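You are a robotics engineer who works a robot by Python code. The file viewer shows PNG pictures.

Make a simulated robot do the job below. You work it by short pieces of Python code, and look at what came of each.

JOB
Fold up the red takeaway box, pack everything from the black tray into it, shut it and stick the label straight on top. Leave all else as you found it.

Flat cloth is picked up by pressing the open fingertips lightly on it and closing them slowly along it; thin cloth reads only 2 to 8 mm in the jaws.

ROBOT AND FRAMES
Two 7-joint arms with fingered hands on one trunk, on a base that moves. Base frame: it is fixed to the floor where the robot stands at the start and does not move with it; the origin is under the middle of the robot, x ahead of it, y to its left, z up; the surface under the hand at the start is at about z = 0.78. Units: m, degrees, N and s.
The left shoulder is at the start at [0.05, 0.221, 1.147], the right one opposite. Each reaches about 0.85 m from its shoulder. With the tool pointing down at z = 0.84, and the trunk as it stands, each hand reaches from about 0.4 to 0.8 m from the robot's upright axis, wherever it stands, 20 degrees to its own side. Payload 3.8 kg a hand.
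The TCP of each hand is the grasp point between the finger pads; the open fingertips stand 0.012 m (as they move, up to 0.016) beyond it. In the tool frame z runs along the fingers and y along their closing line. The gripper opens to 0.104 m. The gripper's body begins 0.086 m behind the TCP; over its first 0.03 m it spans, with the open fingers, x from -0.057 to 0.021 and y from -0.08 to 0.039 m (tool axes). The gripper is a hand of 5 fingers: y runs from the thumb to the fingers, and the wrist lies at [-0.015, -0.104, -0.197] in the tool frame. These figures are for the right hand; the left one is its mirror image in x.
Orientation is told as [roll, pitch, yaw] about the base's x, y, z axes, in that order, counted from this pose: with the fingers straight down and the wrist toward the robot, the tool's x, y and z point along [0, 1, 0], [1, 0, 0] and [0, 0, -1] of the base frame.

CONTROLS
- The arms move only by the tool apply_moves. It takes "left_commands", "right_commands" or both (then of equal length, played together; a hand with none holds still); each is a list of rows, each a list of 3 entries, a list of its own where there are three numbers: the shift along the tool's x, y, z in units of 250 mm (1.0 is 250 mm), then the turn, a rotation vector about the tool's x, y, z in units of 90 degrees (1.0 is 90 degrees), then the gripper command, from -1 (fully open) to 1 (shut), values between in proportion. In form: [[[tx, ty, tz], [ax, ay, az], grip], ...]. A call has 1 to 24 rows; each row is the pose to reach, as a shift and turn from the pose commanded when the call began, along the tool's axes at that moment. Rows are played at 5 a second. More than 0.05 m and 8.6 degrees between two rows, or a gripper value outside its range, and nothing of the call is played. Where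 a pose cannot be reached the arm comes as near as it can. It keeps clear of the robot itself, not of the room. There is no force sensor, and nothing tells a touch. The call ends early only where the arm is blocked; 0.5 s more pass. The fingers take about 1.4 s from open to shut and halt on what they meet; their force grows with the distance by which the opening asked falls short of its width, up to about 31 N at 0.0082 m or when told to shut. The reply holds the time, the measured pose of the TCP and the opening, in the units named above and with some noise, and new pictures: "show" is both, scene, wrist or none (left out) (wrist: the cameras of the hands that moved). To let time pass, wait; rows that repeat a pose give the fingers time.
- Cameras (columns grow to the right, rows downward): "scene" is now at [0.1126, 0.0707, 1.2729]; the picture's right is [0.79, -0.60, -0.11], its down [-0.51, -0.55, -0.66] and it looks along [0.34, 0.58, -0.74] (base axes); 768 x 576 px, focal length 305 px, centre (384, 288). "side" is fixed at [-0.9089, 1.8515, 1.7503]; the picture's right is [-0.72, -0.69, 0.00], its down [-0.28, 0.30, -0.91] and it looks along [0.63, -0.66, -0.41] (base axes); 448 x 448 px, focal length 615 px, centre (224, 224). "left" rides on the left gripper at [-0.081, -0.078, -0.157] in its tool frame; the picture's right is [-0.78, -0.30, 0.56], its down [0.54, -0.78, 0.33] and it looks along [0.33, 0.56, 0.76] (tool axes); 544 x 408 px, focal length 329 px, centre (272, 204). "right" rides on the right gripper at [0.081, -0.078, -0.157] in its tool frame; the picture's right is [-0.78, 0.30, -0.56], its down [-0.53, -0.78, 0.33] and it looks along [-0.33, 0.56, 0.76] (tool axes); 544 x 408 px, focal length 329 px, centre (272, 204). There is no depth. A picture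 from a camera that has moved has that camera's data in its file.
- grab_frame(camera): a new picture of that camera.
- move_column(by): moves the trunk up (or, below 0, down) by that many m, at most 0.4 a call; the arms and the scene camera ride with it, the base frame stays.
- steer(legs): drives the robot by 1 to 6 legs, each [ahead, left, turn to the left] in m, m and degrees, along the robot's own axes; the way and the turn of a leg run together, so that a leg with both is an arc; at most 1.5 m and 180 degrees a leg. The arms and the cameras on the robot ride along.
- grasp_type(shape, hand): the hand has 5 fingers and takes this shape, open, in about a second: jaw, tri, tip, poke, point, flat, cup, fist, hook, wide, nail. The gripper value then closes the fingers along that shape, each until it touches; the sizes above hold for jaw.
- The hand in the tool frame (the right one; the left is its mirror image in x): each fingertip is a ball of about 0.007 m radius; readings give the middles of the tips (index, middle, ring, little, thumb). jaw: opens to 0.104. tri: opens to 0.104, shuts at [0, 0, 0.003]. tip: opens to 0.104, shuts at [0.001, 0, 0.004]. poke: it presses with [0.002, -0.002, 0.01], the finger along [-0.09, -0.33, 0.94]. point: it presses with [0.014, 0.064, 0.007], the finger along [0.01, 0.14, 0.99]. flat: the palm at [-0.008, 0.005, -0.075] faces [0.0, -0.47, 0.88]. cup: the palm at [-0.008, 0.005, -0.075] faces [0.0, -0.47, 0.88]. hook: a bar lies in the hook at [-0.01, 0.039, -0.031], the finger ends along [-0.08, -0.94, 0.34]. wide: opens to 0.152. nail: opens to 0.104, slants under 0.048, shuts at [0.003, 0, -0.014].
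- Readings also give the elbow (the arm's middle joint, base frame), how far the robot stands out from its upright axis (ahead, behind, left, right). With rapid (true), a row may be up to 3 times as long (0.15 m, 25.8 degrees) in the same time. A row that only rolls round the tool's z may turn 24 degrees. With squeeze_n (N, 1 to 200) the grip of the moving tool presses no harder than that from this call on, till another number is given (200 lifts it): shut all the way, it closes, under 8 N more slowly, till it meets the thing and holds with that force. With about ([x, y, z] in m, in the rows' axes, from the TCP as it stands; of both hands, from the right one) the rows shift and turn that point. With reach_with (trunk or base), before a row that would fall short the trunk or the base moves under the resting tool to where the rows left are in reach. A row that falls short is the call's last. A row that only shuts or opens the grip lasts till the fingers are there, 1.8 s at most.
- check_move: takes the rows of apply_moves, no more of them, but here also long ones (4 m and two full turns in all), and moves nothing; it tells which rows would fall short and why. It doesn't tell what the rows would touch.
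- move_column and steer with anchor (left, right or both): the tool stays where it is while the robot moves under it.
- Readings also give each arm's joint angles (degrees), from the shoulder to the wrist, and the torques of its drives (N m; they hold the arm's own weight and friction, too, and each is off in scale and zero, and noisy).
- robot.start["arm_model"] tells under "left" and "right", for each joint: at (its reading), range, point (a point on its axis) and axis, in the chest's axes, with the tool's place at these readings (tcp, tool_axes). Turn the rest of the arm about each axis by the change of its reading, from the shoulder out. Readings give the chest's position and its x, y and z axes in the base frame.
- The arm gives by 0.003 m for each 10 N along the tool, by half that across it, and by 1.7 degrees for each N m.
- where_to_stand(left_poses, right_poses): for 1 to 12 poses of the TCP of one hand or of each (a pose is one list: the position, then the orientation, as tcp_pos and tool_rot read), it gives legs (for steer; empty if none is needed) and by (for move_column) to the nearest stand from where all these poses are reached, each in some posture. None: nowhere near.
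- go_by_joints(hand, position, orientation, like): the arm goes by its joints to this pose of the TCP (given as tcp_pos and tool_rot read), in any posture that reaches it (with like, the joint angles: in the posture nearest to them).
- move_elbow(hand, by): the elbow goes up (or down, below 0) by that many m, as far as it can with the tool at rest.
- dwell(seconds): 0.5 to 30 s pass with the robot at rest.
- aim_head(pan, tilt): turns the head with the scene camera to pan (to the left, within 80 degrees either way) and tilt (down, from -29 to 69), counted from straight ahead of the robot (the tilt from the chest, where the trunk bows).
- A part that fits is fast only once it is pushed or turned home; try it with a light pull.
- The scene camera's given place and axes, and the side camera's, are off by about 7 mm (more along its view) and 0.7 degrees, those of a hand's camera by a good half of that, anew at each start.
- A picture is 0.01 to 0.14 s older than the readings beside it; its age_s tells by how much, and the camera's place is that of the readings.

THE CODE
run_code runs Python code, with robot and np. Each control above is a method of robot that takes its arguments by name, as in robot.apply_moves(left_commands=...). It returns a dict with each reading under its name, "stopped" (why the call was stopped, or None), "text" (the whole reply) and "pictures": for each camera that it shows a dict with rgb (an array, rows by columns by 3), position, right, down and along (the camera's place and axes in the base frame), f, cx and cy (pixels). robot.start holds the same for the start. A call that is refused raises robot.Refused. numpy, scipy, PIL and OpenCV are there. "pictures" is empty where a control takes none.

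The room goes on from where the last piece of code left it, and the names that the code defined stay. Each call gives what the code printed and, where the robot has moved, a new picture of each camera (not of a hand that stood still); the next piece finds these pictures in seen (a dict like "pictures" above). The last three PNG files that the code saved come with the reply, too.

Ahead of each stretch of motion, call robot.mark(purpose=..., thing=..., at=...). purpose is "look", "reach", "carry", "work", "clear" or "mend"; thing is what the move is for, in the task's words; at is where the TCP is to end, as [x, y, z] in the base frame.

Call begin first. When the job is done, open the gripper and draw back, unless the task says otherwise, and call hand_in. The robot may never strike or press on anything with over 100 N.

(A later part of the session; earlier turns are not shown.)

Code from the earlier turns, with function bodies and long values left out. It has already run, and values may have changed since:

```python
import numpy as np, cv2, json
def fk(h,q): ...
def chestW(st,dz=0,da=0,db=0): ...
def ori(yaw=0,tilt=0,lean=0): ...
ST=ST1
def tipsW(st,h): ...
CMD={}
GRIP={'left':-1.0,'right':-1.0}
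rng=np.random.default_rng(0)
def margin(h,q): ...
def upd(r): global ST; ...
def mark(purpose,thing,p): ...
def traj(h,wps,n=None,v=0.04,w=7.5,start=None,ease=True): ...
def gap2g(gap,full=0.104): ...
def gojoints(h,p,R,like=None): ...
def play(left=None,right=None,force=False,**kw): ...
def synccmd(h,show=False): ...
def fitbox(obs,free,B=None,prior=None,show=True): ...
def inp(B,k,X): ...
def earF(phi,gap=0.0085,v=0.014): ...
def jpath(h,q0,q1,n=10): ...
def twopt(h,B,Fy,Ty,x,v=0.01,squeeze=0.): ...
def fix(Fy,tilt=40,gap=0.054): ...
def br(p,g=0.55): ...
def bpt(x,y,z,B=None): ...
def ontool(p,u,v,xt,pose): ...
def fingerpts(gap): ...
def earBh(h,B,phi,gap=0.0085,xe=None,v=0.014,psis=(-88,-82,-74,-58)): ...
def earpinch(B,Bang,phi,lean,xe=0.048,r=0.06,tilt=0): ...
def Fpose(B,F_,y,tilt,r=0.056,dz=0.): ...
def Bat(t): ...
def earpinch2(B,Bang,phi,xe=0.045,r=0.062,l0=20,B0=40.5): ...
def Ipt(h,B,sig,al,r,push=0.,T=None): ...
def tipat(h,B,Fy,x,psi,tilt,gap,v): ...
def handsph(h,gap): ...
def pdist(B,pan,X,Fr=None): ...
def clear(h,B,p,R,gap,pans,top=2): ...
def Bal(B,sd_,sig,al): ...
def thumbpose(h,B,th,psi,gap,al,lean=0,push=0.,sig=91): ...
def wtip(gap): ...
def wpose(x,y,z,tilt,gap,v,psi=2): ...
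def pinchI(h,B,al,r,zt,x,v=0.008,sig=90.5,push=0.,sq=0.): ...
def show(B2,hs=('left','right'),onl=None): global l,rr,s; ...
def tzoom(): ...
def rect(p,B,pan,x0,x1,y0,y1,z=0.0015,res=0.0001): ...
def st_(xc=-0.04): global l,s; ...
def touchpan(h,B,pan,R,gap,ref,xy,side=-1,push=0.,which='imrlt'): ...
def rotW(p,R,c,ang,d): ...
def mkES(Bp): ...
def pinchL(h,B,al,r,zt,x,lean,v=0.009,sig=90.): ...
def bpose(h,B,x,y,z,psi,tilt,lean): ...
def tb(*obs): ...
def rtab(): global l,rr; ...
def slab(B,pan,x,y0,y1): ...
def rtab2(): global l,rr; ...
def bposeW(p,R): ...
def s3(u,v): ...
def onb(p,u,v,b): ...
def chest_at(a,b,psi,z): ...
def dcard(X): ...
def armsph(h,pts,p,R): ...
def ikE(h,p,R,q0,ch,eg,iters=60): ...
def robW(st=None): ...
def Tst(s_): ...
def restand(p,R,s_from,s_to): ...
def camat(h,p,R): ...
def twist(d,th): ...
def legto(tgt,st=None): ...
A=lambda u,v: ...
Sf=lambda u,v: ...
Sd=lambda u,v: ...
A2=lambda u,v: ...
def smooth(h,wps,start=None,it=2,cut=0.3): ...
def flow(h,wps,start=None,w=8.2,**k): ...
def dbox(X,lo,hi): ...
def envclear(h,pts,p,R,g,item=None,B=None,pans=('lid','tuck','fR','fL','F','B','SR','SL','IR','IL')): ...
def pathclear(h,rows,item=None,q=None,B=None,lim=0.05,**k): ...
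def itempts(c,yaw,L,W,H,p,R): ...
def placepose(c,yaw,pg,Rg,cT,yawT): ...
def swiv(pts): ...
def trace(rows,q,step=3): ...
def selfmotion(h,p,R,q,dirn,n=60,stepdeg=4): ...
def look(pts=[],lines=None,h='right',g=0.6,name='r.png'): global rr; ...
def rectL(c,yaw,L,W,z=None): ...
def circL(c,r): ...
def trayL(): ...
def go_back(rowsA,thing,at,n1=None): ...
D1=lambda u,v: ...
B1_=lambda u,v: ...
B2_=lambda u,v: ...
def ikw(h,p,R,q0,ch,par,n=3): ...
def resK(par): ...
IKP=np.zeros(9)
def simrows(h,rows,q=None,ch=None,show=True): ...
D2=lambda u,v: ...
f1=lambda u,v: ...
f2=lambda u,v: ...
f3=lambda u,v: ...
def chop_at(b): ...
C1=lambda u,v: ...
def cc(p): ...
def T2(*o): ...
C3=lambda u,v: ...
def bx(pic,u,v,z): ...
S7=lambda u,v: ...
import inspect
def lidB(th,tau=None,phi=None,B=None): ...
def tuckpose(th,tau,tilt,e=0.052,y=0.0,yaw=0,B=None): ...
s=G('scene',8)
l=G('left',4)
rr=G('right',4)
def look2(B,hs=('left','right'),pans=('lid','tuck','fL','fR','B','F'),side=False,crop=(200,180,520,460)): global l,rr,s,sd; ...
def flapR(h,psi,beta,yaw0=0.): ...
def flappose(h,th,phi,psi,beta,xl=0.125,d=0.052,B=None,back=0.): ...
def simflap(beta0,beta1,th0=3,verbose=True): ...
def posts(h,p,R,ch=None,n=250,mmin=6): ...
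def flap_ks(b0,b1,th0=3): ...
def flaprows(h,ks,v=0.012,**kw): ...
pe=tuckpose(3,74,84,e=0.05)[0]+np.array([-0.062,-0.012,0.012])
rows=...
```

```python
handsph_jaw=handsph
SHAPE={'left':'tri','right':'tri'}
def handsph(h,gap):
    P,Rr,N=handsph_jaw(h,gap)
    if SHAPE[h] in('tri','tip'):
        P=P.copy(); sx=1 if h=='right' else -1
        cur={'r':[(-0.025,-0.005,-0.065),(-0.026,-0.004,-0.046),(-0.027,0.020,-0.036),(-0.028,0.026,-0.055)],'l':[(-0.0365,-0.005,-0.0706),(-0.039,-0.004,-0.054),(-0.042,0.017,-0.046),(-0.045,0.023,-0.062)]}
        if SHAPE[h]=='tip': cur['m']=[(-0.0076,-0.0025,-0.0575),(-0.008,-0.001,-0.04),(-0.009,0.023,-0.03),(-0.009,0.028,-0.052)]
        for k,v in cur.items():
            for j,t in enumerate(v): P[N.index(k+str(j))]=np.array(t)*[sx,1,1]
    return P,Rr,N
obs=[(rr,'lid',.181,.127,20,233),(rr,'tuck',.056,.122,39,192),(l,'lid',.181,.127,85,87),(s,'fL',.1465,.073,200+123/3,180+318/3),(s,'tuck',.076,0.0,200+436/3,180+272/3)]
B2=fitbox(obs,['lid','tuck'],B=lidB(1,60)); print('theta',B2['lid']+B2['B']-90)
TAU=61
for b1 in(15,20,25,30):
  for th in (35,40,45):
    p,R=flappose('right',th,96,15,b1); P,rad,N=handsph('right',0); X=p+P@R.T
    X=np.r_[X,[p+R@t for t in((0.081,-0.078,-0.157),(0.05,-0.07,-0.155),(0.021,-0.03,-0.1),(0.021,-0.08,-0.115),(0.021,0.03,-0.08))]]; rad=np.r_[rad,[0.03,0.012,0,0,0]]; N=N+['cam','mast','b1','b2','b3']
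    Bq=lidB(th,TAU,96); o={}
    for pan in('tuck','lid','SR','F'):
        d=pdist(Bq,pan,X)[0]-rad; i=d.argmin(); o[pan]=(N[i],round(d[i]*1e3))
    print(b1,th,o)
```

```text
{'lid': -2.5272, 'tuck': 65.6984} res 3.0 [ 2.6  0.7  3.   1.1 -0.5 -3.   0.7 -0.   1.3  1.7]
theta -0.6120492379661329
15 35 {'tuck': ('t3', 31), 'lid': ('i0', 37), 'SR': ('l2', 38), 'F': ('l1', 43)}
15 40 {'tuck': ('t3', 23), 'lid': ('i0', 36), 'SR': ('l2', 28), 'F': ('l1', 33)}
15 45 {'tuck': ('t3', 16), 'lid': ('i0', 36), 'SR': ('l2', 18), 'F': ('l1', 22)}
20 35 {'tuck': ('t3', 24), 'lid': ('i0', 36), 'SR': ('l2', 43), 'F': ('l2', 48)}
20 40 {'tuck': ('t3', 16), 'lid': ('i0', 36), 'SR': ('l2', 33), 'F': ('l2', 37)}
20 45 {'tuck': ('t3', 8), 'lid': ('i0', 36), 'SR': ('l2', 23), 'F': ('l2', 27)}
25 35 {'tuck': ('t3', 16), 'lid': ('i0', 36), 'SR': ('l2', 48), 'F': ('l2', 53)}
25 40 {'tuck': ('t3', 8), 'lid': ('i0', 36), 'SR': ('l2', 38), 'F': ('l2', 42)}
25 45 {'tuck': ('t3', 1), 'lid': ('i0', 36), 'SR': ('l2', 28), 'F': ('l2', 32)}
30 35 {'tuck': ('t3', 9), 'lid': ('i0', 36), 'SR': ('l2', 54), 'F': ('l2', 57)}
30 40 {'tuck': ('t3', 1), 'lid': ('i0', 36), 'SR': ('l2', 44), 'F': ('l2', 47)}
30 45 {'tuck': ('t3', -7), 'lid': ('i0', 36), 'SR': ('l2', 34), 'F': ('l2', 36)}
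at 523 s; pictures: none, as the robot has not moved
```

```python
TAU=64; XL=0.115
Bq=lidB(-0.5,TAU,0)
def full(h,q,b0=30,b1=20,pr=True):
    rows=flaprows(h,flap_ks(b0,b1,0),xl=XL); out=simrows(h,rows,q=q,show=False); Q=np.array([x[0] for x in out]); E=np.array([x[1][3] for x in out])
    m=min(margin(h,x) for x in Q); side=np.abs(-0.031-E[:,1]).min()
    if pr: print('   fold: m',round(m),'side',side.round(2),Q[0].round(0),Q[-1].round(0),'elbow end',E[-1].round(2))
    return m,side
APP={}
for h in('right','left'):
    sg=-1 if h=='right' else 1
    pf,Rf=flappose(h,-0.5,0,68,30,xl=XL); pp=pf+np.array([-0.003,sg*0.045,0.015]); APP[h]=(pp,pf,Rf)
    P,R=CMD[h]
    for var in range(3):
        if h=='right':
            mid=[(np.array([-0.10,-0.16,1.05]),ori(5,55,30)),(np.array([-0.10,-0.20,1.05]),ori(10,35,30)),(np.array([-0.11,-0.2,1.04]),ori(35,65,15))][var]
            w=[mid+(gap2g(0.04),0.045),(pp+[-0.035,-0.008,0.01],Rf,gap2g(0.04),0.045),(pp,Rf,gap2g(0.04),0.03),(pf,Rf,gap2g(0.035),0.02)]
        else:
            if var>0: break
            w=[(pp+[-0.04,0.005,0.0],flapR(h,68,38),gap2g(0.04),0.045),(pp,Rf,gap2g(0.04),0.03),(pf,Rf,gap2g(0.035),0.02)]
        rows=flow(h,w); q1=pathclear(h,rows,B=Bq,lim=0.04); full(h,q1)
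for h in('right','left'):
    o=[x for x in posts(h,APP[h][1],APP[h][2],n=120) if x[0][5]<0]; o.sort(key=lambda x:x[1][3][2]); last=None
    for q,pts in o:
        if last is None or np.abs(q-last).max()>10: print(h,'el',pts[3].round(2),end=''); full(h,q); last=q
```

```text
right 15 rows worst [0. 0.] margin 6 q [ 76.  64. -93. 101.  21. -12. 132.] elbow [-0.39 -0.51  1.17]
   wrist 0.28..0.44 max dq 21 {'tuck': (0.037, 'i0', 3), 'fR': (0.013, 'm0', 14)}
   fold: m 2 side 0.38 [ 73.  64. -90. 102.  18. -15. 134.] [ 36.  37. -78. 116. -35. -97. 170.] elbow end [-0.39 -0.41  1.01]
right 16 rows worst [0. 0.] margin 3 q [ 72.  64. -88. 101.  27. -13. 124.] elbow [-0.39 -0.51  1.16]
   wrist 0.27..0.44 max dq 13 {'tuck': (0.037, 'i0', 4), 'fR': (0.013, 'm0', 15)}
   fold: m 2 side 0.37 [ 68.  64. -83. 102.  23. -16. 127.] [ 35.  37. -77. 116. -35. -96. 170.] elbow end [-0.4  -0.41  1.01]
right 17 rows worst [0.006 9.112] margin 2 q [  88.   63. -108.  101.    1.  -11.  157.] elbow [-0.38 -0.5   1.2 ]
   wrist 0.31..0.44 max dq 19 {'fR': (0.013, 'm0', 16)}
   fold: m 2 side 0.38 [  88.   63. -108.  102.    1.  -14.  158.] [ 36.  37. -78. 116. -34. -97. 170.] elbow end [-0.39 -0.41  1.01]
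left 16 rows worst [0. 0.] margin 30 q [ 18.  39. -13. 102.  53. -39.  59.] elbow [-0.44  0.36  1.  ]
   wrist 0.39..0.44 max dq 10 {'fL': (0.013, 'm0', 15)}
   fold: m 16 side 0.17 [ 17.  38. -12. 104.  49. -40.  63.] [-13.   0. -26. 118. -68. -55. 140.] elbow end [-0.59  0.18  0.93]
right el [-0.43 -0.29  0.95]   fold: m 2 side 0.11 [ 18.   4.   9. 102.  39. -60.  35.] [-18. -13. -21. 116. -74. -43. 134.] elbow end [-0.61 -0.18  0.95]
right el [-0.4  -0.2   0.96]   fold: m 2 side 0.11 [ 24. -15.  23. 102.  29. -70.  19.] [-18. -13. -21. 116. -74. -43. 134.] elbow end [-0.61 -0.18  0.95]
right el [-0.43 -0.36  0.96]   fold: m 2 side 0.11 [ 17.  20.  -3. 102.  45. -50.  49.] [-18. -13. -21. 116. -74. -43. 134.] elbow end [-0.61 -0.18  0.95]
right el [-0.42 -0.48  1.07]   fold: m 21 side 0.27 [ 32.  53. -37. 102.  46. -27.  83.] [  2.  20. -43. 116. -56. -74. 151.] elbow end [-0.52 -0.33  0.94]
right el [-0.41 -0.5   1.11]   fold: m 13 side 0.32 [ 44.  60. -54. 102.  41. -22.  98.] [ 14.  29. -55. 116. -48. -85. 159.] elbow end [-0.47 -0.38  0.96]
right el [-0.4  -0.5   1.14]   fold: m 5 side 0.35 [ 57.  63. -70. 102.  32. -18. 113.] [ 27.  35. -69. 116. -40. -93. 167.] elbow end [-0.42 -0.4   0.99]
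right el [-0.39 -0.51  1.16]   fold: m 2 side 0.37 [ 68.  64. -84. 102.  23. -16. 127.] [ 35.  37. -77. 116. -35. -96. 170.] elbow end [-0.4  -0.41  1.01]
right el [-0.38 -0.5   1.18]   fold: m 2 side 0.38 [ 80.  64. -99. 102.  10. -14. 145.] [ 36.  37. -78. 116. -34. -97. 170.] elbow end [-0.39 -0.41  1.01]
right el [-0.38 -0.5   1.2 ]   fold: m 2 side 0.38 [  88.   63. -108.  102.    0.  -14.  158.] [ 36.  37. -78. 116. -34. -97. 170.] elbow end [-0.39 -0.41  1.01]
right el [-0.36 -0.49  1.23]   fold: m 3 side 0.32 [ 107.   57. -132.  102.  -27.  -16. -164.] [  92.   22. -135.  116.   11. -107. -143.] elbow end [-0.25 -0.35  1.19]
right el [-0.35 -0.49  1.25]   fold: m 2 side 0.31 [ 112.   55. -139.  102.  -33.  -18. -154.] [  94.   20. -137.  116.   13. -106. -140.] elbow end [-0.25 -0.34  1.2 ]
left el [-0.42  0.2   0.95]   fold: m 2 side 0.11 [ 18.   0.  15. 104.  37. -64.  31.] [-19. -14. -19. 118. -74. -42. 134.] elbow end [-0.61  0.11  0.95]
left el [-0.43  0.25  0.95]   fold: m 2 side 0.11 [ 16.  11.   7. 104.  42. -57.  40.] [-19. -14. -19. 118. -74. -42. 134.] elbow end [-0.61  0.11  0.95]
left el [-0.41  0.16  0.95]   fold: m 2 side 0.11 [ 21.  -9.  22. 104.  33. -69.  23.] [-19. -14. -19. 118. -74. -42. 134.] elbow end [-0.61  0.11  0.95]
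left el [-0.43  0.27  0.95]   fold: m 2 side 0.11 [ 15.  14.   5. 104.  43. -55.  43.] [-19. -14. -19. 118. -74. -42. 134.] elbow end [-0.61  0.11  0.95]
left el [-0.4   0.13  0.96]   fold: m 2 side 0.11 [ 24. -15.  27. 104.  29. -72.  18.] [-19. -14. -19. 118. -74. -42. 134.] elbow end [-0.61  0.11  0.95]
left el [-0.44  0.36  1.  ]   fold: m 14 side 0.16 [ 17.  36. -11. 104.  49. -41.  61.] [-14.  -1. -25. 118. -69. -54. 139.] elbow end [-0.59  0.17  0.93]
left el [-0.43  0.41  1.06]   fold: m 24 side 0.25 [ 25.  52. -28. 104.  48. -29.  79.] [ -4.  16. -36. 118. -60. -70. 148.] elbow end [-0.54  0.25  0.93]
left el [-0.41  0.43  1.1 ]   fold: m 15 side 0.31 [ 37.  61. -46. 104.  42. -22.  95.] [  8.  28. -49. 118. -51. -82. 157.] elbow end [-0.48  0.3   0.95]
left el [-0.4   0.44  1.14]   fold: m 4 side 0.36 [ 54.  66. -67. 104.  31. -17. 115.] [ 25.  37. -67. 118. -40. -93. 168.] elbow end [-0.42  0.34  0.99]
left el [-0.39  0.44  1.16]   fold: m 2 side 0.38 [ 66.  68. -82. 104.  21. -15. 129.] [ 33.  40. -75. 118. -36. -97. 170.] elbow end [-0.4   0.35  1.01]
left el [-0.39  0.44  1.18]   fold: m 2 side 0.38 [ 77.  68. -95. 104.  11. -14. 143.] [ 34.  40. -76. 118. -35. -97. 170.] elbow end [-0.39  0.35  1.01]
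at 523 s; pictures: none, as the robot has not moved
```

```python
def fkW(h,q,ch=None):
    cp,cR=ch or chestW(ST); x,Rr,pts,axs=fk(h,q); return cp+cR@x,cR@Rr,pts@cR.T+cp
def jpath(h,q0,q1,g,B,n=20,lim=0.06):
    best={}; path=[]
    for t in np.linspace(0,1,n):
        p,R,pts=fkW(h,q0*(1-t)+q1*t); path.append(p)
        for k_,(d,nm) in envclear(h,pts,p,R,g,None,B).items():
            if k_ not in best or d<best[k_][0]: best[k_]=(round(d,3),nm,round(t,2))
    print(h,{k:v for k,v in best.items() if v[0]<lim}); print(np.array(path)[::3].round(3).tolist())
QP={}
for h in('right','left'):
    pp,pf,Rf=APP[h]; sg=-1 if h=='right' else 1
    pp=pf+np.array([-0.012,sg*0.055,0.022]); APP[h]=(pp,pf,Rf)
    q,e,pts=ikw(h,pf,Rf,np.array([33,55,-39,103,46,-26,85.]),chestW(ST),IKP,20)
    full(h,q)
    qp=simrows(h,traj(h,[(pp,Rf,0)],start=(pf,Rf,0),v=0.01),q=q)[-1][0]; QP[h]=qp
    jpath(h,np.array(ST[h+'_joint angles']),qp,GRIP[h] if h=='right' else -1,Bq)
```

```text
fold: m 20 side 0.28 [ 34.  54. -40. 102.  46. -26.  85.] [  4.  21. -44. 116. -55. -76. 152.] elbow end [-0.51 -0.34  0.94]
right 8 rows worst [0. 0.] margin 42 q [ 38.  66. -44. 102.  70. -20.  69.] elbow [-0.44 -0.51  1.12]
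right {'lid': (0.004, 'i2', np.float64(0.47)), 'tuck': (0.009, 'i2', np.float64(0.11)), 'fR': (-0.008, 'i2', np.float64(0.74)), 'B': (0.017, 'i0', np.float64(0.53)), 'SR': (-0.007, 't0', np.float64(0.53)), 'IR': (-0.007, 't0', np.float64(0.47))}
[[-0.084, -0.04, 1.07], [-0.029, -0.083, 0.992], [-0.008, -0.128, 0.921], [-0.009, -0.163, 0.877], [-0.012, -0.186, 0.871], [-0.004, -0.209, 0.905], [0.019, -0.247, 0.974]]
   fold: m 20 side 0.28 [ 30.  58. -37. 104.  45. -25.  88.] [  2.  23. -42. 118. -55. -77. 152.] elbow end [-0.51  0.28  0.94]
left 8 rows worst [0. 0.] margin 41 q [ 35.  70. -43. 103.  71. -18.  71.] elbow [-0.44  0.45  1.13]
left {'fL': (0.009, 'i0', np.float64(0.58))}
[[-0.116, 0.206, 0.941], [-0.094, 0.201, 0.944], [-0.07, 0.197, 0.948], [-0.046, 0.195, 0.956], [-0.023, 0.195, 0.967], [-0.0, 0.199, 0.981], [0.02, 0.205, 0.997]]
at 523 s; pictures: none, as the robot has not moved
```

```python
h='right'; pp,pf,Rf=APP[h]; qf=ikw(h,pf,Rf,np.array([33,55,-39,103,46,-26,85.]),chestW(ST),IKP,20)[0]
for pm,Rm in [(np.array([-0.10,-0.2,1.06]),flapR(h,30,30)),(np.array([-0.11,-0.2,1.08]),flapR(h,20,25)),(np.array([-0.10,-0.2,1.07]),ori(10,62,35)),(np.array([-0.10,-0.17,1.07]),ori(15,70,25)),(np.array([-0.09,-0.14,1.065]),ori(15,72,15))]:
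    back=flow(h,[(pp,Rf,0,0.02),(pp+[-0.035,-0.004,0.01],Rf,0,0.03),(pm,Rm,0,0.04)],start=(pf,Rf,0))
    qm=simrows(h,back,q=qf)[-1][0]
    jpath(h,np.array(ST[h+'_joint angles']),qm,GRIP[h],Bq)
    fw=flow(h,[(pp+[-0.035,-0.004,0.01],Rf,0,0.04),(pp,Rf,0,0.03),(pf,Rf,0,0.02)],start=(pm,Rm,0)); q1=pathclear(h,fw,q=qm,B=Bq,lim=0.03); full(h,q1); print()
```

```text
right 9 rows worst [0.031 3.906] margin 2 q [ 19.  51. -35. 142.  -8. -87. 135.] elbow [-0.46 -0.47  1.03]
right {'tuck': (0.013, 'i0', np.float64(0.32))}
[[-0.084, -0.04, 1.07], [-0.07, -0.069, 1.057], [-0.063, -0.101, 1.046], [-0.061, -0.132, 1.037], [-0.064, -0.162, 1.032], [-0.071, -0.19, 1.032], [-0.082, -0.213, 1.037]]
right 10 rows worst [0.018 2.22 ] margin 2 q [ 41.  58. -49. 101.  50. -22.  86.] elbow [-0.41 -0.49  1.09]
   wrist 0.26..0.44 max dq 23 {'fR': (0.019, 'm0', 8)}
   fold: m 17 side 0.3 [ 38.  57. -46. 102.  44. -24.  91.] [  9.  25. -49. 116. -52. -80. 155.] elbow end [-0.49 -0.36  0.95]

right 10 rows worst [0.033 4.528] margin 2 q [ 20.  41. -40. 142. -23. -99. 136.] elbow [-0.45 -0.43  1.  ]
right {'tuck': (0.023, 'i0', np.float64(0.47))}
[[-0.084, -0.04, 1.07], [-0.078, -0.062, 1.066], [-0.075, -0.088, 1.062], [-0.074, -0.117, 1.058], [-0.077, -0.147, 1.055], [-0.083, -0.177, 1.054], [-0.092, -0.207, 1.055]]
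right 11 rows worst [0.032 4.26 ] margin 2 q [ 42.  58. -51. 101.  50. -21.  87.] elbow [-0.41 -0.49  1.1 ]
   wrist 0.26..0.44 max dq 24 {'fR': (0.019, 'm0', 9)}
   fold: m 16 side 0.3 [ 39.  57. -48. 102.  43. -24.  92.] [  9.  26. -50. 116. -52. -81. 156.] elbow end [-0.49 -0.36  0.95]

right 11 rows worst [0. 0.] margin 3 q [-14.  45. -14. 141. -49. -37. 113.] elbow [-0.57 -0.46  1.01]
right {'tuck': (0.017, 'i0', np.float64(0.58))}
[[-0.084, -0.04, 1.07], [-0.079, -0.043, 1.061], [-0.073, -0.061, 1.057], [-0.069, -0.09, 1.054], [-0.07, -0.126, 1.054], [-0.078, -0.162, 1.058], [-0.093, -0.192, 1.066]]
right 11 rows worst [0. 0.] margin 4 q [ 45.  59. -54. 101.  49. -20.  90.] elbow [-0.41 -0.49  1.1 ]
   wrist 0.27..0.44 max dq 25 {'fR': (0.019, 'm0', 9)}
   fold: m 15 side 0.31 [ 42.  59. -51. 102.  42. -23.  95.] [ 12.  27. -52. 116. -50. -83. 157.] elbow end [-0.48 -0.37  0.95]

right 12 rows worst [0. 0.] margin 7 q [-16.  29. -16. 137. -68. -23. 108.] elbow [-0.59 -0.39  0.97]
right {'tuck': (0.035, 'm0', np.float64(0.68))}
[[-0.084, -0.04, 1.07], [-0.088, -0.017, 1.074], [-0.086, -0.016, 1.082], [-0.081, -0.035, 1.089], [-0.077, -0.069, 1.091], [-0.081, -0.112, 1.085], [-0.093, -0.156, 1.075]]
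right 13 rows worst [0. 0.] margin 7 q [ 43.  59. -52. 101.  49. -21.  88.] elbow [-0.41 -0.49  1.1 ]
   wrist 0.29..0.44 max dq 25 {'fR': (0.019, 'm0', 11)}
   fold: m 16 side 0.31 [ 40.  58. -49. 102.  43. -23.  94.] [ 11.  27. -51. 116. -51. -82. 156.] elbow end [-0.48 -0.37  0.95]

right 13 rows worst [0. 0.] margin 10 q [-11.  26. -22. 132. -79. -23. 106.] elbow [-0.57 -0.37  0.96]
right {'tuck': (0.038, 'm0', np.float64(0.89))}
[[-0.084, -0.04, 1.07], [-0.089, -0.014, 1.078], [-0.088, -0.008, 1.089], [-0.084, -0.021, 1.098], [-0.079, -0.048, 1.099], [-0.078, -0.085, 1.091], [-0.086, -0.126, 1.073]]
right 14 rows worst [0. 0.] margin 10 q [ 41.  58. -50. 101.  50. -22.  86.] elbow [-0.41 -0.49  1.09]
   wrist 0.30..0.44 max dq 23 {'fR': (0.019, 'm0', 12)}
   fold: m 17 side 0.3 [ 38.  57. -47. 102.  44. -24.  91.] [  9.  25. -49. 116. -52. -80. 155.] elbow end [-0.49 -0.36  0.95]
at 523 s; pictures: none, as the robot has not moved
```

```python
h='right'; pp,pf,Rf=APP[h]
for pm,Rm in [(np.array([-0.06,-0.22,1.05]),ori(5,35,38)),(np.array([-0.06,-0.24,1.05]),ori(-5,20,45)),(np.array([-0.05,-0.26,1.04]),ori(-15,8,52)),(np.array([-0.06,-0.2,1.07]),ori(10,48,25))]:
    rows=flow(h,[(np.array([-0.09,-0.12,1.068]),ori(5,62,16),gap2g(0.04),0.04),(pm,Rm,gap2g(0.04),0.045)]); qm=pathclear(h,rows,B=Bq,lim=0.04)
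    jpath(h,qm,QP[h],gap2g(0.04),Bq); print()
h='left'; pp,pf,Rf=APP[h]
for d in ([-0.03,0.02,0.01],[-0.05,0.03,0.0]):
    qp=simrows(h,traj(h,[(pp+d,Rf,0)],start=(pp,Rf,0),v=0.01),q=QP[h])[-1][0]
    jpath(h,np.array(ST[h+'_joint angles']),qp,-1,Bq)
```

```text
right 8 rows worst [0. 0.] margin 5 q [ 72.  83. -87. 133.  -8. -34. 130.] elbow [-0.47 -0.54  1.2 ]
   wrist 0.27..0.36 max dq 13 {'tuck': (0.031, 'i0', 3)}
right {'fR': (0.013, 'i0', np.float64(0.74))}
[[-0.06, -0.22, 1.05], [-0.044, -0.228, 1.031], [-0.03, -0.233, 1.017], [-0.017, -0.237, 1.007], [-0.004, -0.24, 1.002], [0.009, -0.247, 1.001], [0.023, -0.259, 1.002]]

right 10 rows worst [0. 0.] margin 4 q [ 75.  86. -85. 130.  21. -27. 115.] elbow [-0.49 -0.54  1.21]
   wrist 0.27..0.36 max dq 14 {'tuck': (0.033, 'i0', 4)}
right {'fR': (0.017, 'i0', np.float64(0.74))}
[[-0.06, -0.24, 1.05], [-0.045, -0.241, 1.041], [-0.03, -0.24, 1.034], [-0.015, -0.241, 1.027], [-0.001, -0.243, 1.021], [0.012, -0.249, 1.014], [0.024, -0.26, 1.006]]

right 11 rows worst [0. 0.] margin 5 q [ 76.  86. -86. 124.  40. -20. 106.] elbow [-0.49 -0.54  1.21]
   wrist 0.27..0.36 max dq 19 {'tuck': (0.031, 'i0', 3)}
right {'fR': (0.022, 'i0', np.float64(0.74))}
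[[-0.05, -0.26, 1.04], [-0.036, -0.257, 1.036], [-0.022, -0.253, 1.033], [-0.008, -0.25, 1.028], [0.004, -0.25, 1.023], [0.015, -0.254, 1.016], [0.025, -0.261, 1.007]]

right 6 rows worst [0. 0.] margin 6 q [ 71.  78. -89. 137. -23. -48. 126.] elbow [-0.45 -0.54  1.19]
   wrist 0.28..0.36 max dq 16 {'tuck': (0.032, 'i0', 3)}
right {'tuck': (0.051, 'i0', np.float64(0.05)), 'fR': (0.009, 'i0', np.float64(0.74))}
[[-0.06, -0.2, 1.07], [-0.042, -0.215, 1.035], [-0.029, -0.224, 1.008], [-0.019, -0.23, 0.991], [-0.009, -0.234, 0.985], [0.005, -0.241, 0.988], [0.022, -0.257, 0.999]]

left 5 rows worst [0. 0.] margin 35 q [ 31.  80. -42. 109.  78. -13.  70.] elbow [-0.47  0.47  1.17]
left {'fL': (0.023, 'i0', np.float64(0.63))}
[[-0.116, 0.206, 0.941], [-0.097, 0.201, 0.946], [-0.079, 0.198, 0.952], [-0.059, 0.198, 0.962], [-0.04, 0.202, 0.974], [-0.023, 0.21, 0.989], [-0.008, 0.223, 1.007]]
left 7 rows worst [0. 0.] margin 33 q [ 28.  85. -44. 111.  81.  -7.  68.] elbow [-0.48  0.48  1.19]
left {'fL': (0.033, 'i0', np.float64(0.63))}
[[-0.116, 0.206, 0.941], [-0.1, 0.2, 0.945], [-0.084, 0.197, 0.95], [-0.068, 0.198, 0.957], [-0.052, 0.204, 0.967], [-0.038, 0.215, 0.981], [-0.026, 0.231, 0.997]]
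at 523 s; pictures: none, as the robot has not moved
```

```python
h='right'; pp,pf,Rf=APP[h]
pm,Rm=np.array([-0.065,-0.25,1.045]),ori(-12,12,50)
rows=flow(h,[(np.array([-0.09,-0.12,1.068]),ori(5,62,16),gap2g(0.04),0.04),(pm,Rm,gap2g(0.04),0.045)]); qm=pathclear(h,rows,B=Bq,lim=0.04)
pr=pp+[-0.02,-0.012,0.008]; qr=simrows(h,traj(h,[(pr,Rf,0)],start=(pp,Rf,0),v=0.01),q=QP[h])[-1][0]; jpath(h,qm,qr,gap2g(0.04),Bq)
mark('reach','right lid flap of the red takeaway box',pf)
ok=play(right=rows)
if ok:
    gojoints(h,pr,Rf,like=qr); synccmd(h,True)
    h='left'; pp,pf,Rf=APP[h]; pl=pp+[-0.045,0.025,0.0]
    ql=simrows(h,traj(h,[(pl,Rf,0)],start=(pp,Rf,0),v=0.01),q=QP[h])[-1][0]
    mark('reach','left lid flap of the red takeaway box',pf)
    upd(robot.grasp_type(shape='tri',hand='left')); GRIP['left']=-1
    gojoints(h,pl,Rf,like=ql); synccmd(h,True)
look2(Bq)
```

```text
right 11 rows worst [0. 0.] margin 3 q [ 74.  88. -85. 129.  31. -23. 113.] elbow [-0.5  -0.55  1.21]
   wrist 0.27..0.36 max dq 16 {'tuck': (0.034, 'i0', 4)}
right 4 rows worst [0. 0.] margin 38 q [ 35.  72. -43. 106.  73. -18.  70.] elbow [-0.46 -0.53  1.14]
right {'fR': (0.035, 'i0', np.float64(0.74))}
[[-0.065, -0.25, 1.045], [-0.053, -0.25, 1.039], [-0.041, -0.251, 1.033], [-0.029, -0.252, 1.029], [-0.017, -0.255, 1.024], [-0.006, -0.262, 1.019], [0.005, -0.272, 1.013]]
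right cmd shift mm [1.  0.7 1.8] [-21.6   0.3  60. ] rms 0.00039
left 7 rows worst [0. 0.] margin 33 q [ 28.  83. -43. 111.  76.  -9.  72.] elbow [-0.48  0.48  1.18]
left cmd shift mm [0.7 0.3 0. ] [ 22.1   0.2 -60.1] rms 0.00037
left p [-0.0188  0.2326  1.0031] err mm [-0.7 -0.3 -0. ] ytl [ 22.    0.4 -60.2] gap 0.1034 q [ 22.  82. -37. 110.  76.  -9.  71.] tq [8.61, 8.96, 7.45, 1.59, 0.04, 1.01, -0.15]
right p [ 0.0077 -0.2772  1.0094] err mm [-0.7 -0.5 -1.6] ytl [-21.5  -0.   60. ] gap 0.0413 q [ 35.  72. -43. 106.  74. -18.  69.] tq [8.69, 10.66, 8.23, 3.89, -0.03, 1.11, -0.2]
F [array([-0.3, -0. ,  0. ]), array([ 6.6,  3.4, -3.4])]
at 531 s; pictures: scene, right, left, side, l.png, r.png, s.png
```

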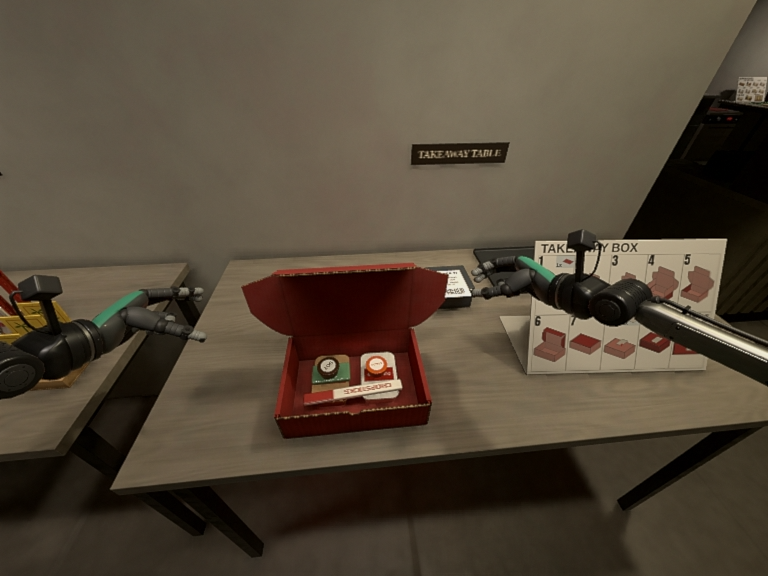

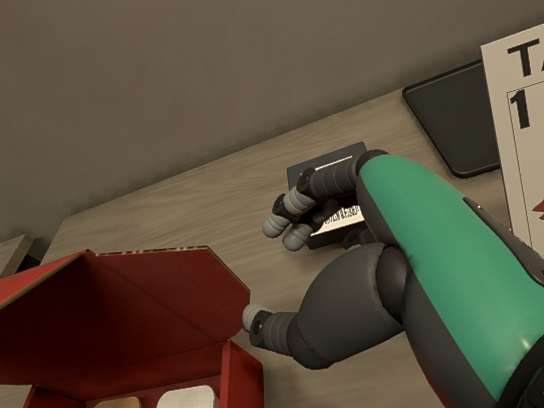

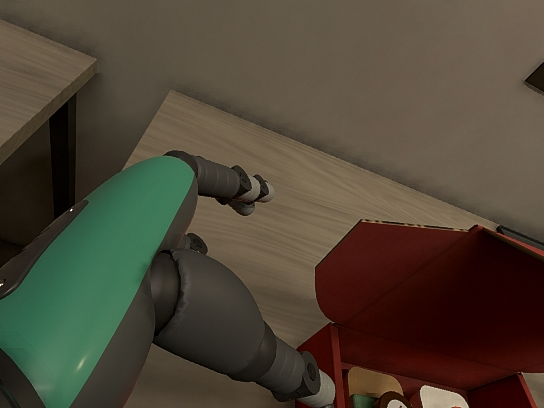

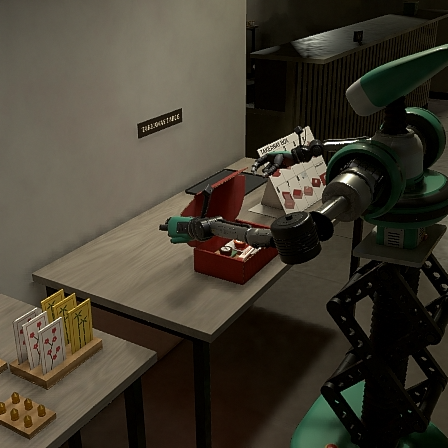

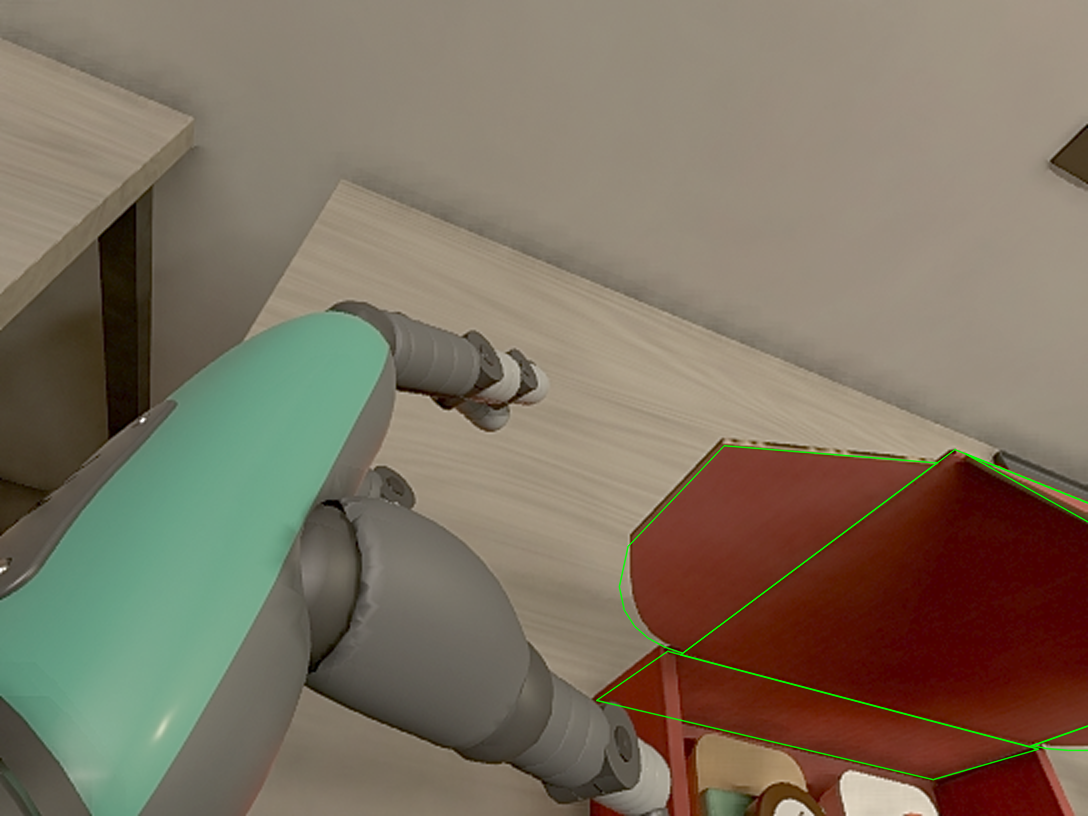

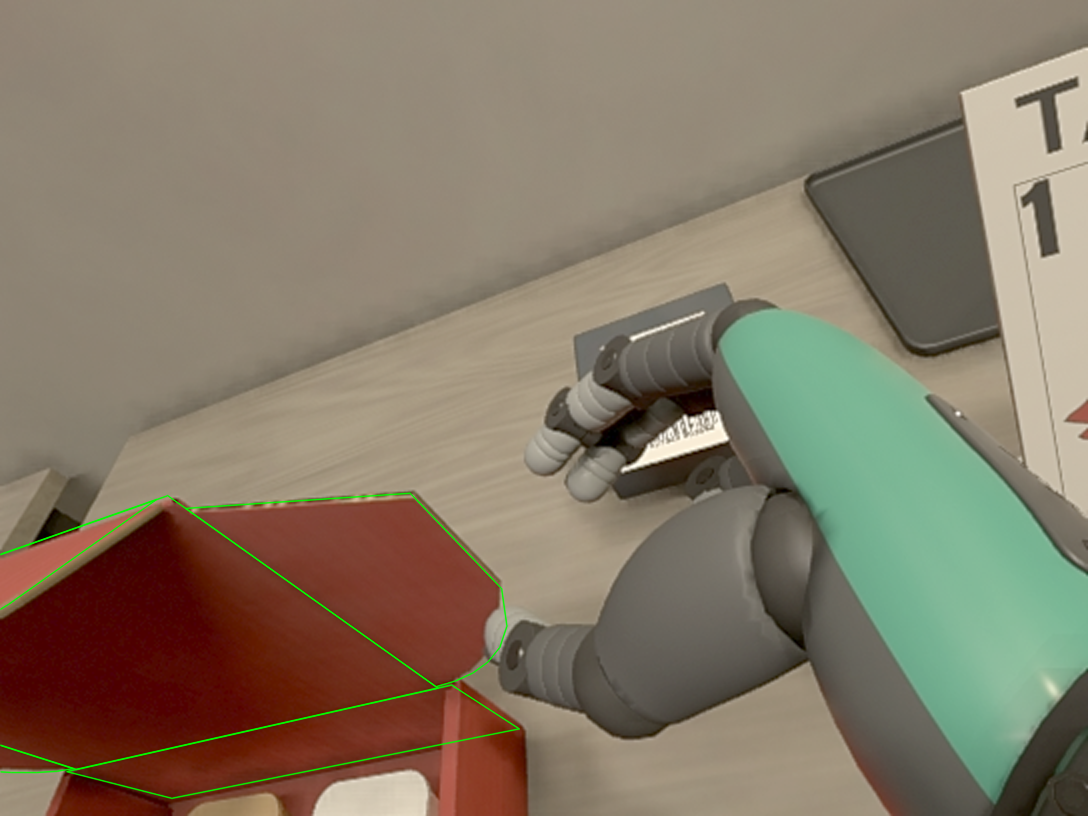

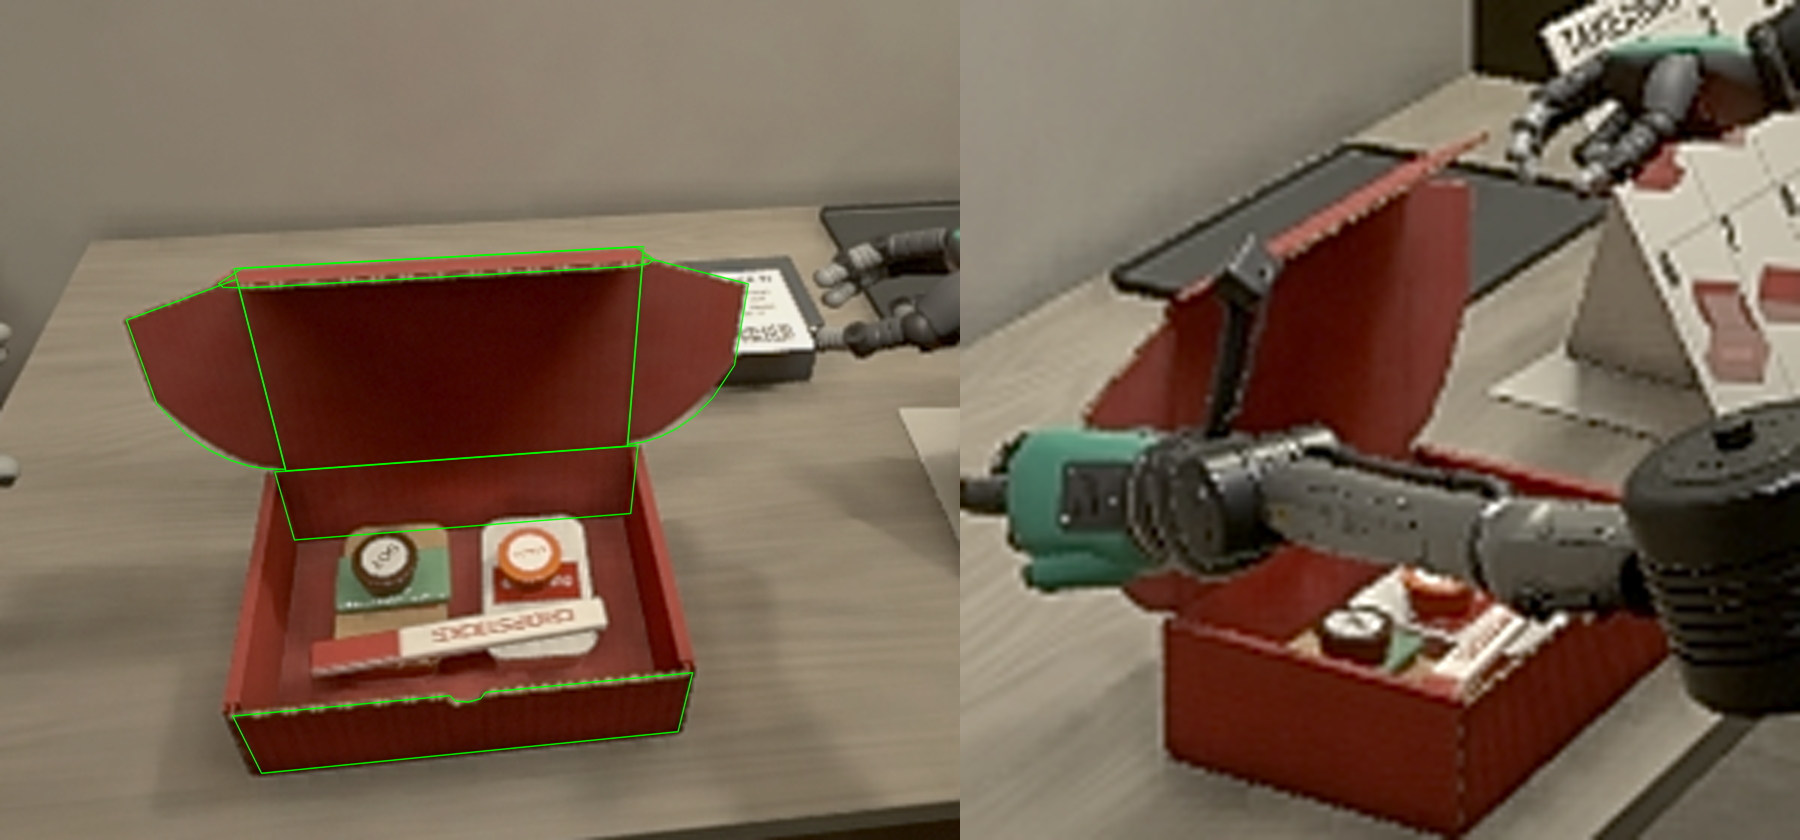

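```python
def both(wl,wr,sm=True,w=8,**k):
    W={'left':smooth('left',wl) if sm else wl,'right':smooth('right',wr) if sm else wr}
    n=max(len(traj(h,W[h],w=w,**k)) for h in W)
    return {h:traj(h,W[h],n=n,w=w,**k) for h in W}
W={}
for h in('left','right'):
    pp,pf,Rf=APP[h]; sg=-1 if h=='right' else 1
    W[h]=[(pf+np.array([-0.006,sg*0.04,0.014]),Rf,gap2g(0.045),0.025),(pf,Rf,gap2g(0.035),0.016)]
RR=both(W['left'],W['right'])
for h in RR: q1=pathclear(h,RR[h],B=Bq,lim=0.04); full(h,q1)
mark('reach','lid flaps of the red takeaway box',APP['right'][1])
print(play(left=RR['left'],right=RR['right'],squeeze_n=26))
look2(Bq)
for h,k in(('left','fL'),('right','fR')): print(h,np.array([inp(Bq,k,t) for t in tipsW(ST,h)])[[0,1,4]].round(4).tolist()); full(h,np.array(ST[h+'_joint angles']))
```

```text
left 8 rows worst [0. 0.] margin 35 q [ 30.  57. -36. 102.  53. -25.  79.] elbow [-0.42  0.42  1.08]
   wrist 0.41..0.44 max dq 4 {'fL': (0.013, 'm0', 7)}
   fold: m 21 side 0.27 [ 28.  56. -34. 104.  46. -27.  84.] [ -1.  20. -40. 118. -57. -74. 151.] elbow end [-0.52  0.27  0.94]
right 8 rows worst [0. 0.] margin 39 q [ 36.  55. -43. 100.  52. -24.  80.] elbow [-0.42 -0.48  1.08]
   wrist 0.43..0.44 max dq 3 {'fR': (0.013, 'm0', 7)}
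   fold: m 20 side 0.28 [ 34.  54. -40. 102.  46. -26.  86.] [  4.  21. -44. 116. -55. -76. 152.] elbow end [-0.51 -0.34  0.94]
True
left p [0.0386 0.1521 0.9813] err mm [-0.  -0.9  0.4] ytl [ 22.7  -0.6 -59.8] gap 0.0323 q [ 32.  58. -39. 102.  52. -24.  81.] tq [10.34, 6.21, 7.5, 3.65, -0.14, 1.2, -0.08]
right p [ 0.04   -0.2089  0.9818] err mm [-0.3  0.9  0.9] ytl [-21.5  -0.   60. ] gap 0.0356 q [ 36.  55. -42. 101.  53. -25.  80.] tq [9.79, 8.14, 8.12, 5.26, -0.17, 1.02, -0.16]
F [array([-2. ,  0.5, -0.2]), array([ 5.1,  3.4, -2.6])]
left [[0.1212, 0.0549, -0.0219], [0.1081, 0.0625, -0.0184], [0.1166, 0.0435, 0.0203]]
   fold: m 20 side 0.28 [ 30.  57. -36. 104.  46. -25.  87.] [  1.  22. -41. 118. -56. -76. 152.] elbow end [-0.51  0.28  0.94]
right [[0.123, -0.0549, -0.0241], [0.107, -0.0632, -0.0206], [0.1158, -0.0417, 0.0234]]
   fold: m 20 side 0.28 [ 33.  54. -39. 102.  46. -27.  85.] [  4.  21. -44. 116. -56. -76. 152.] elbow end [-0.51 -0.34  0.94]
at 533 s; pictures: scene, right, left, side, l.png, r.png, s.png
```

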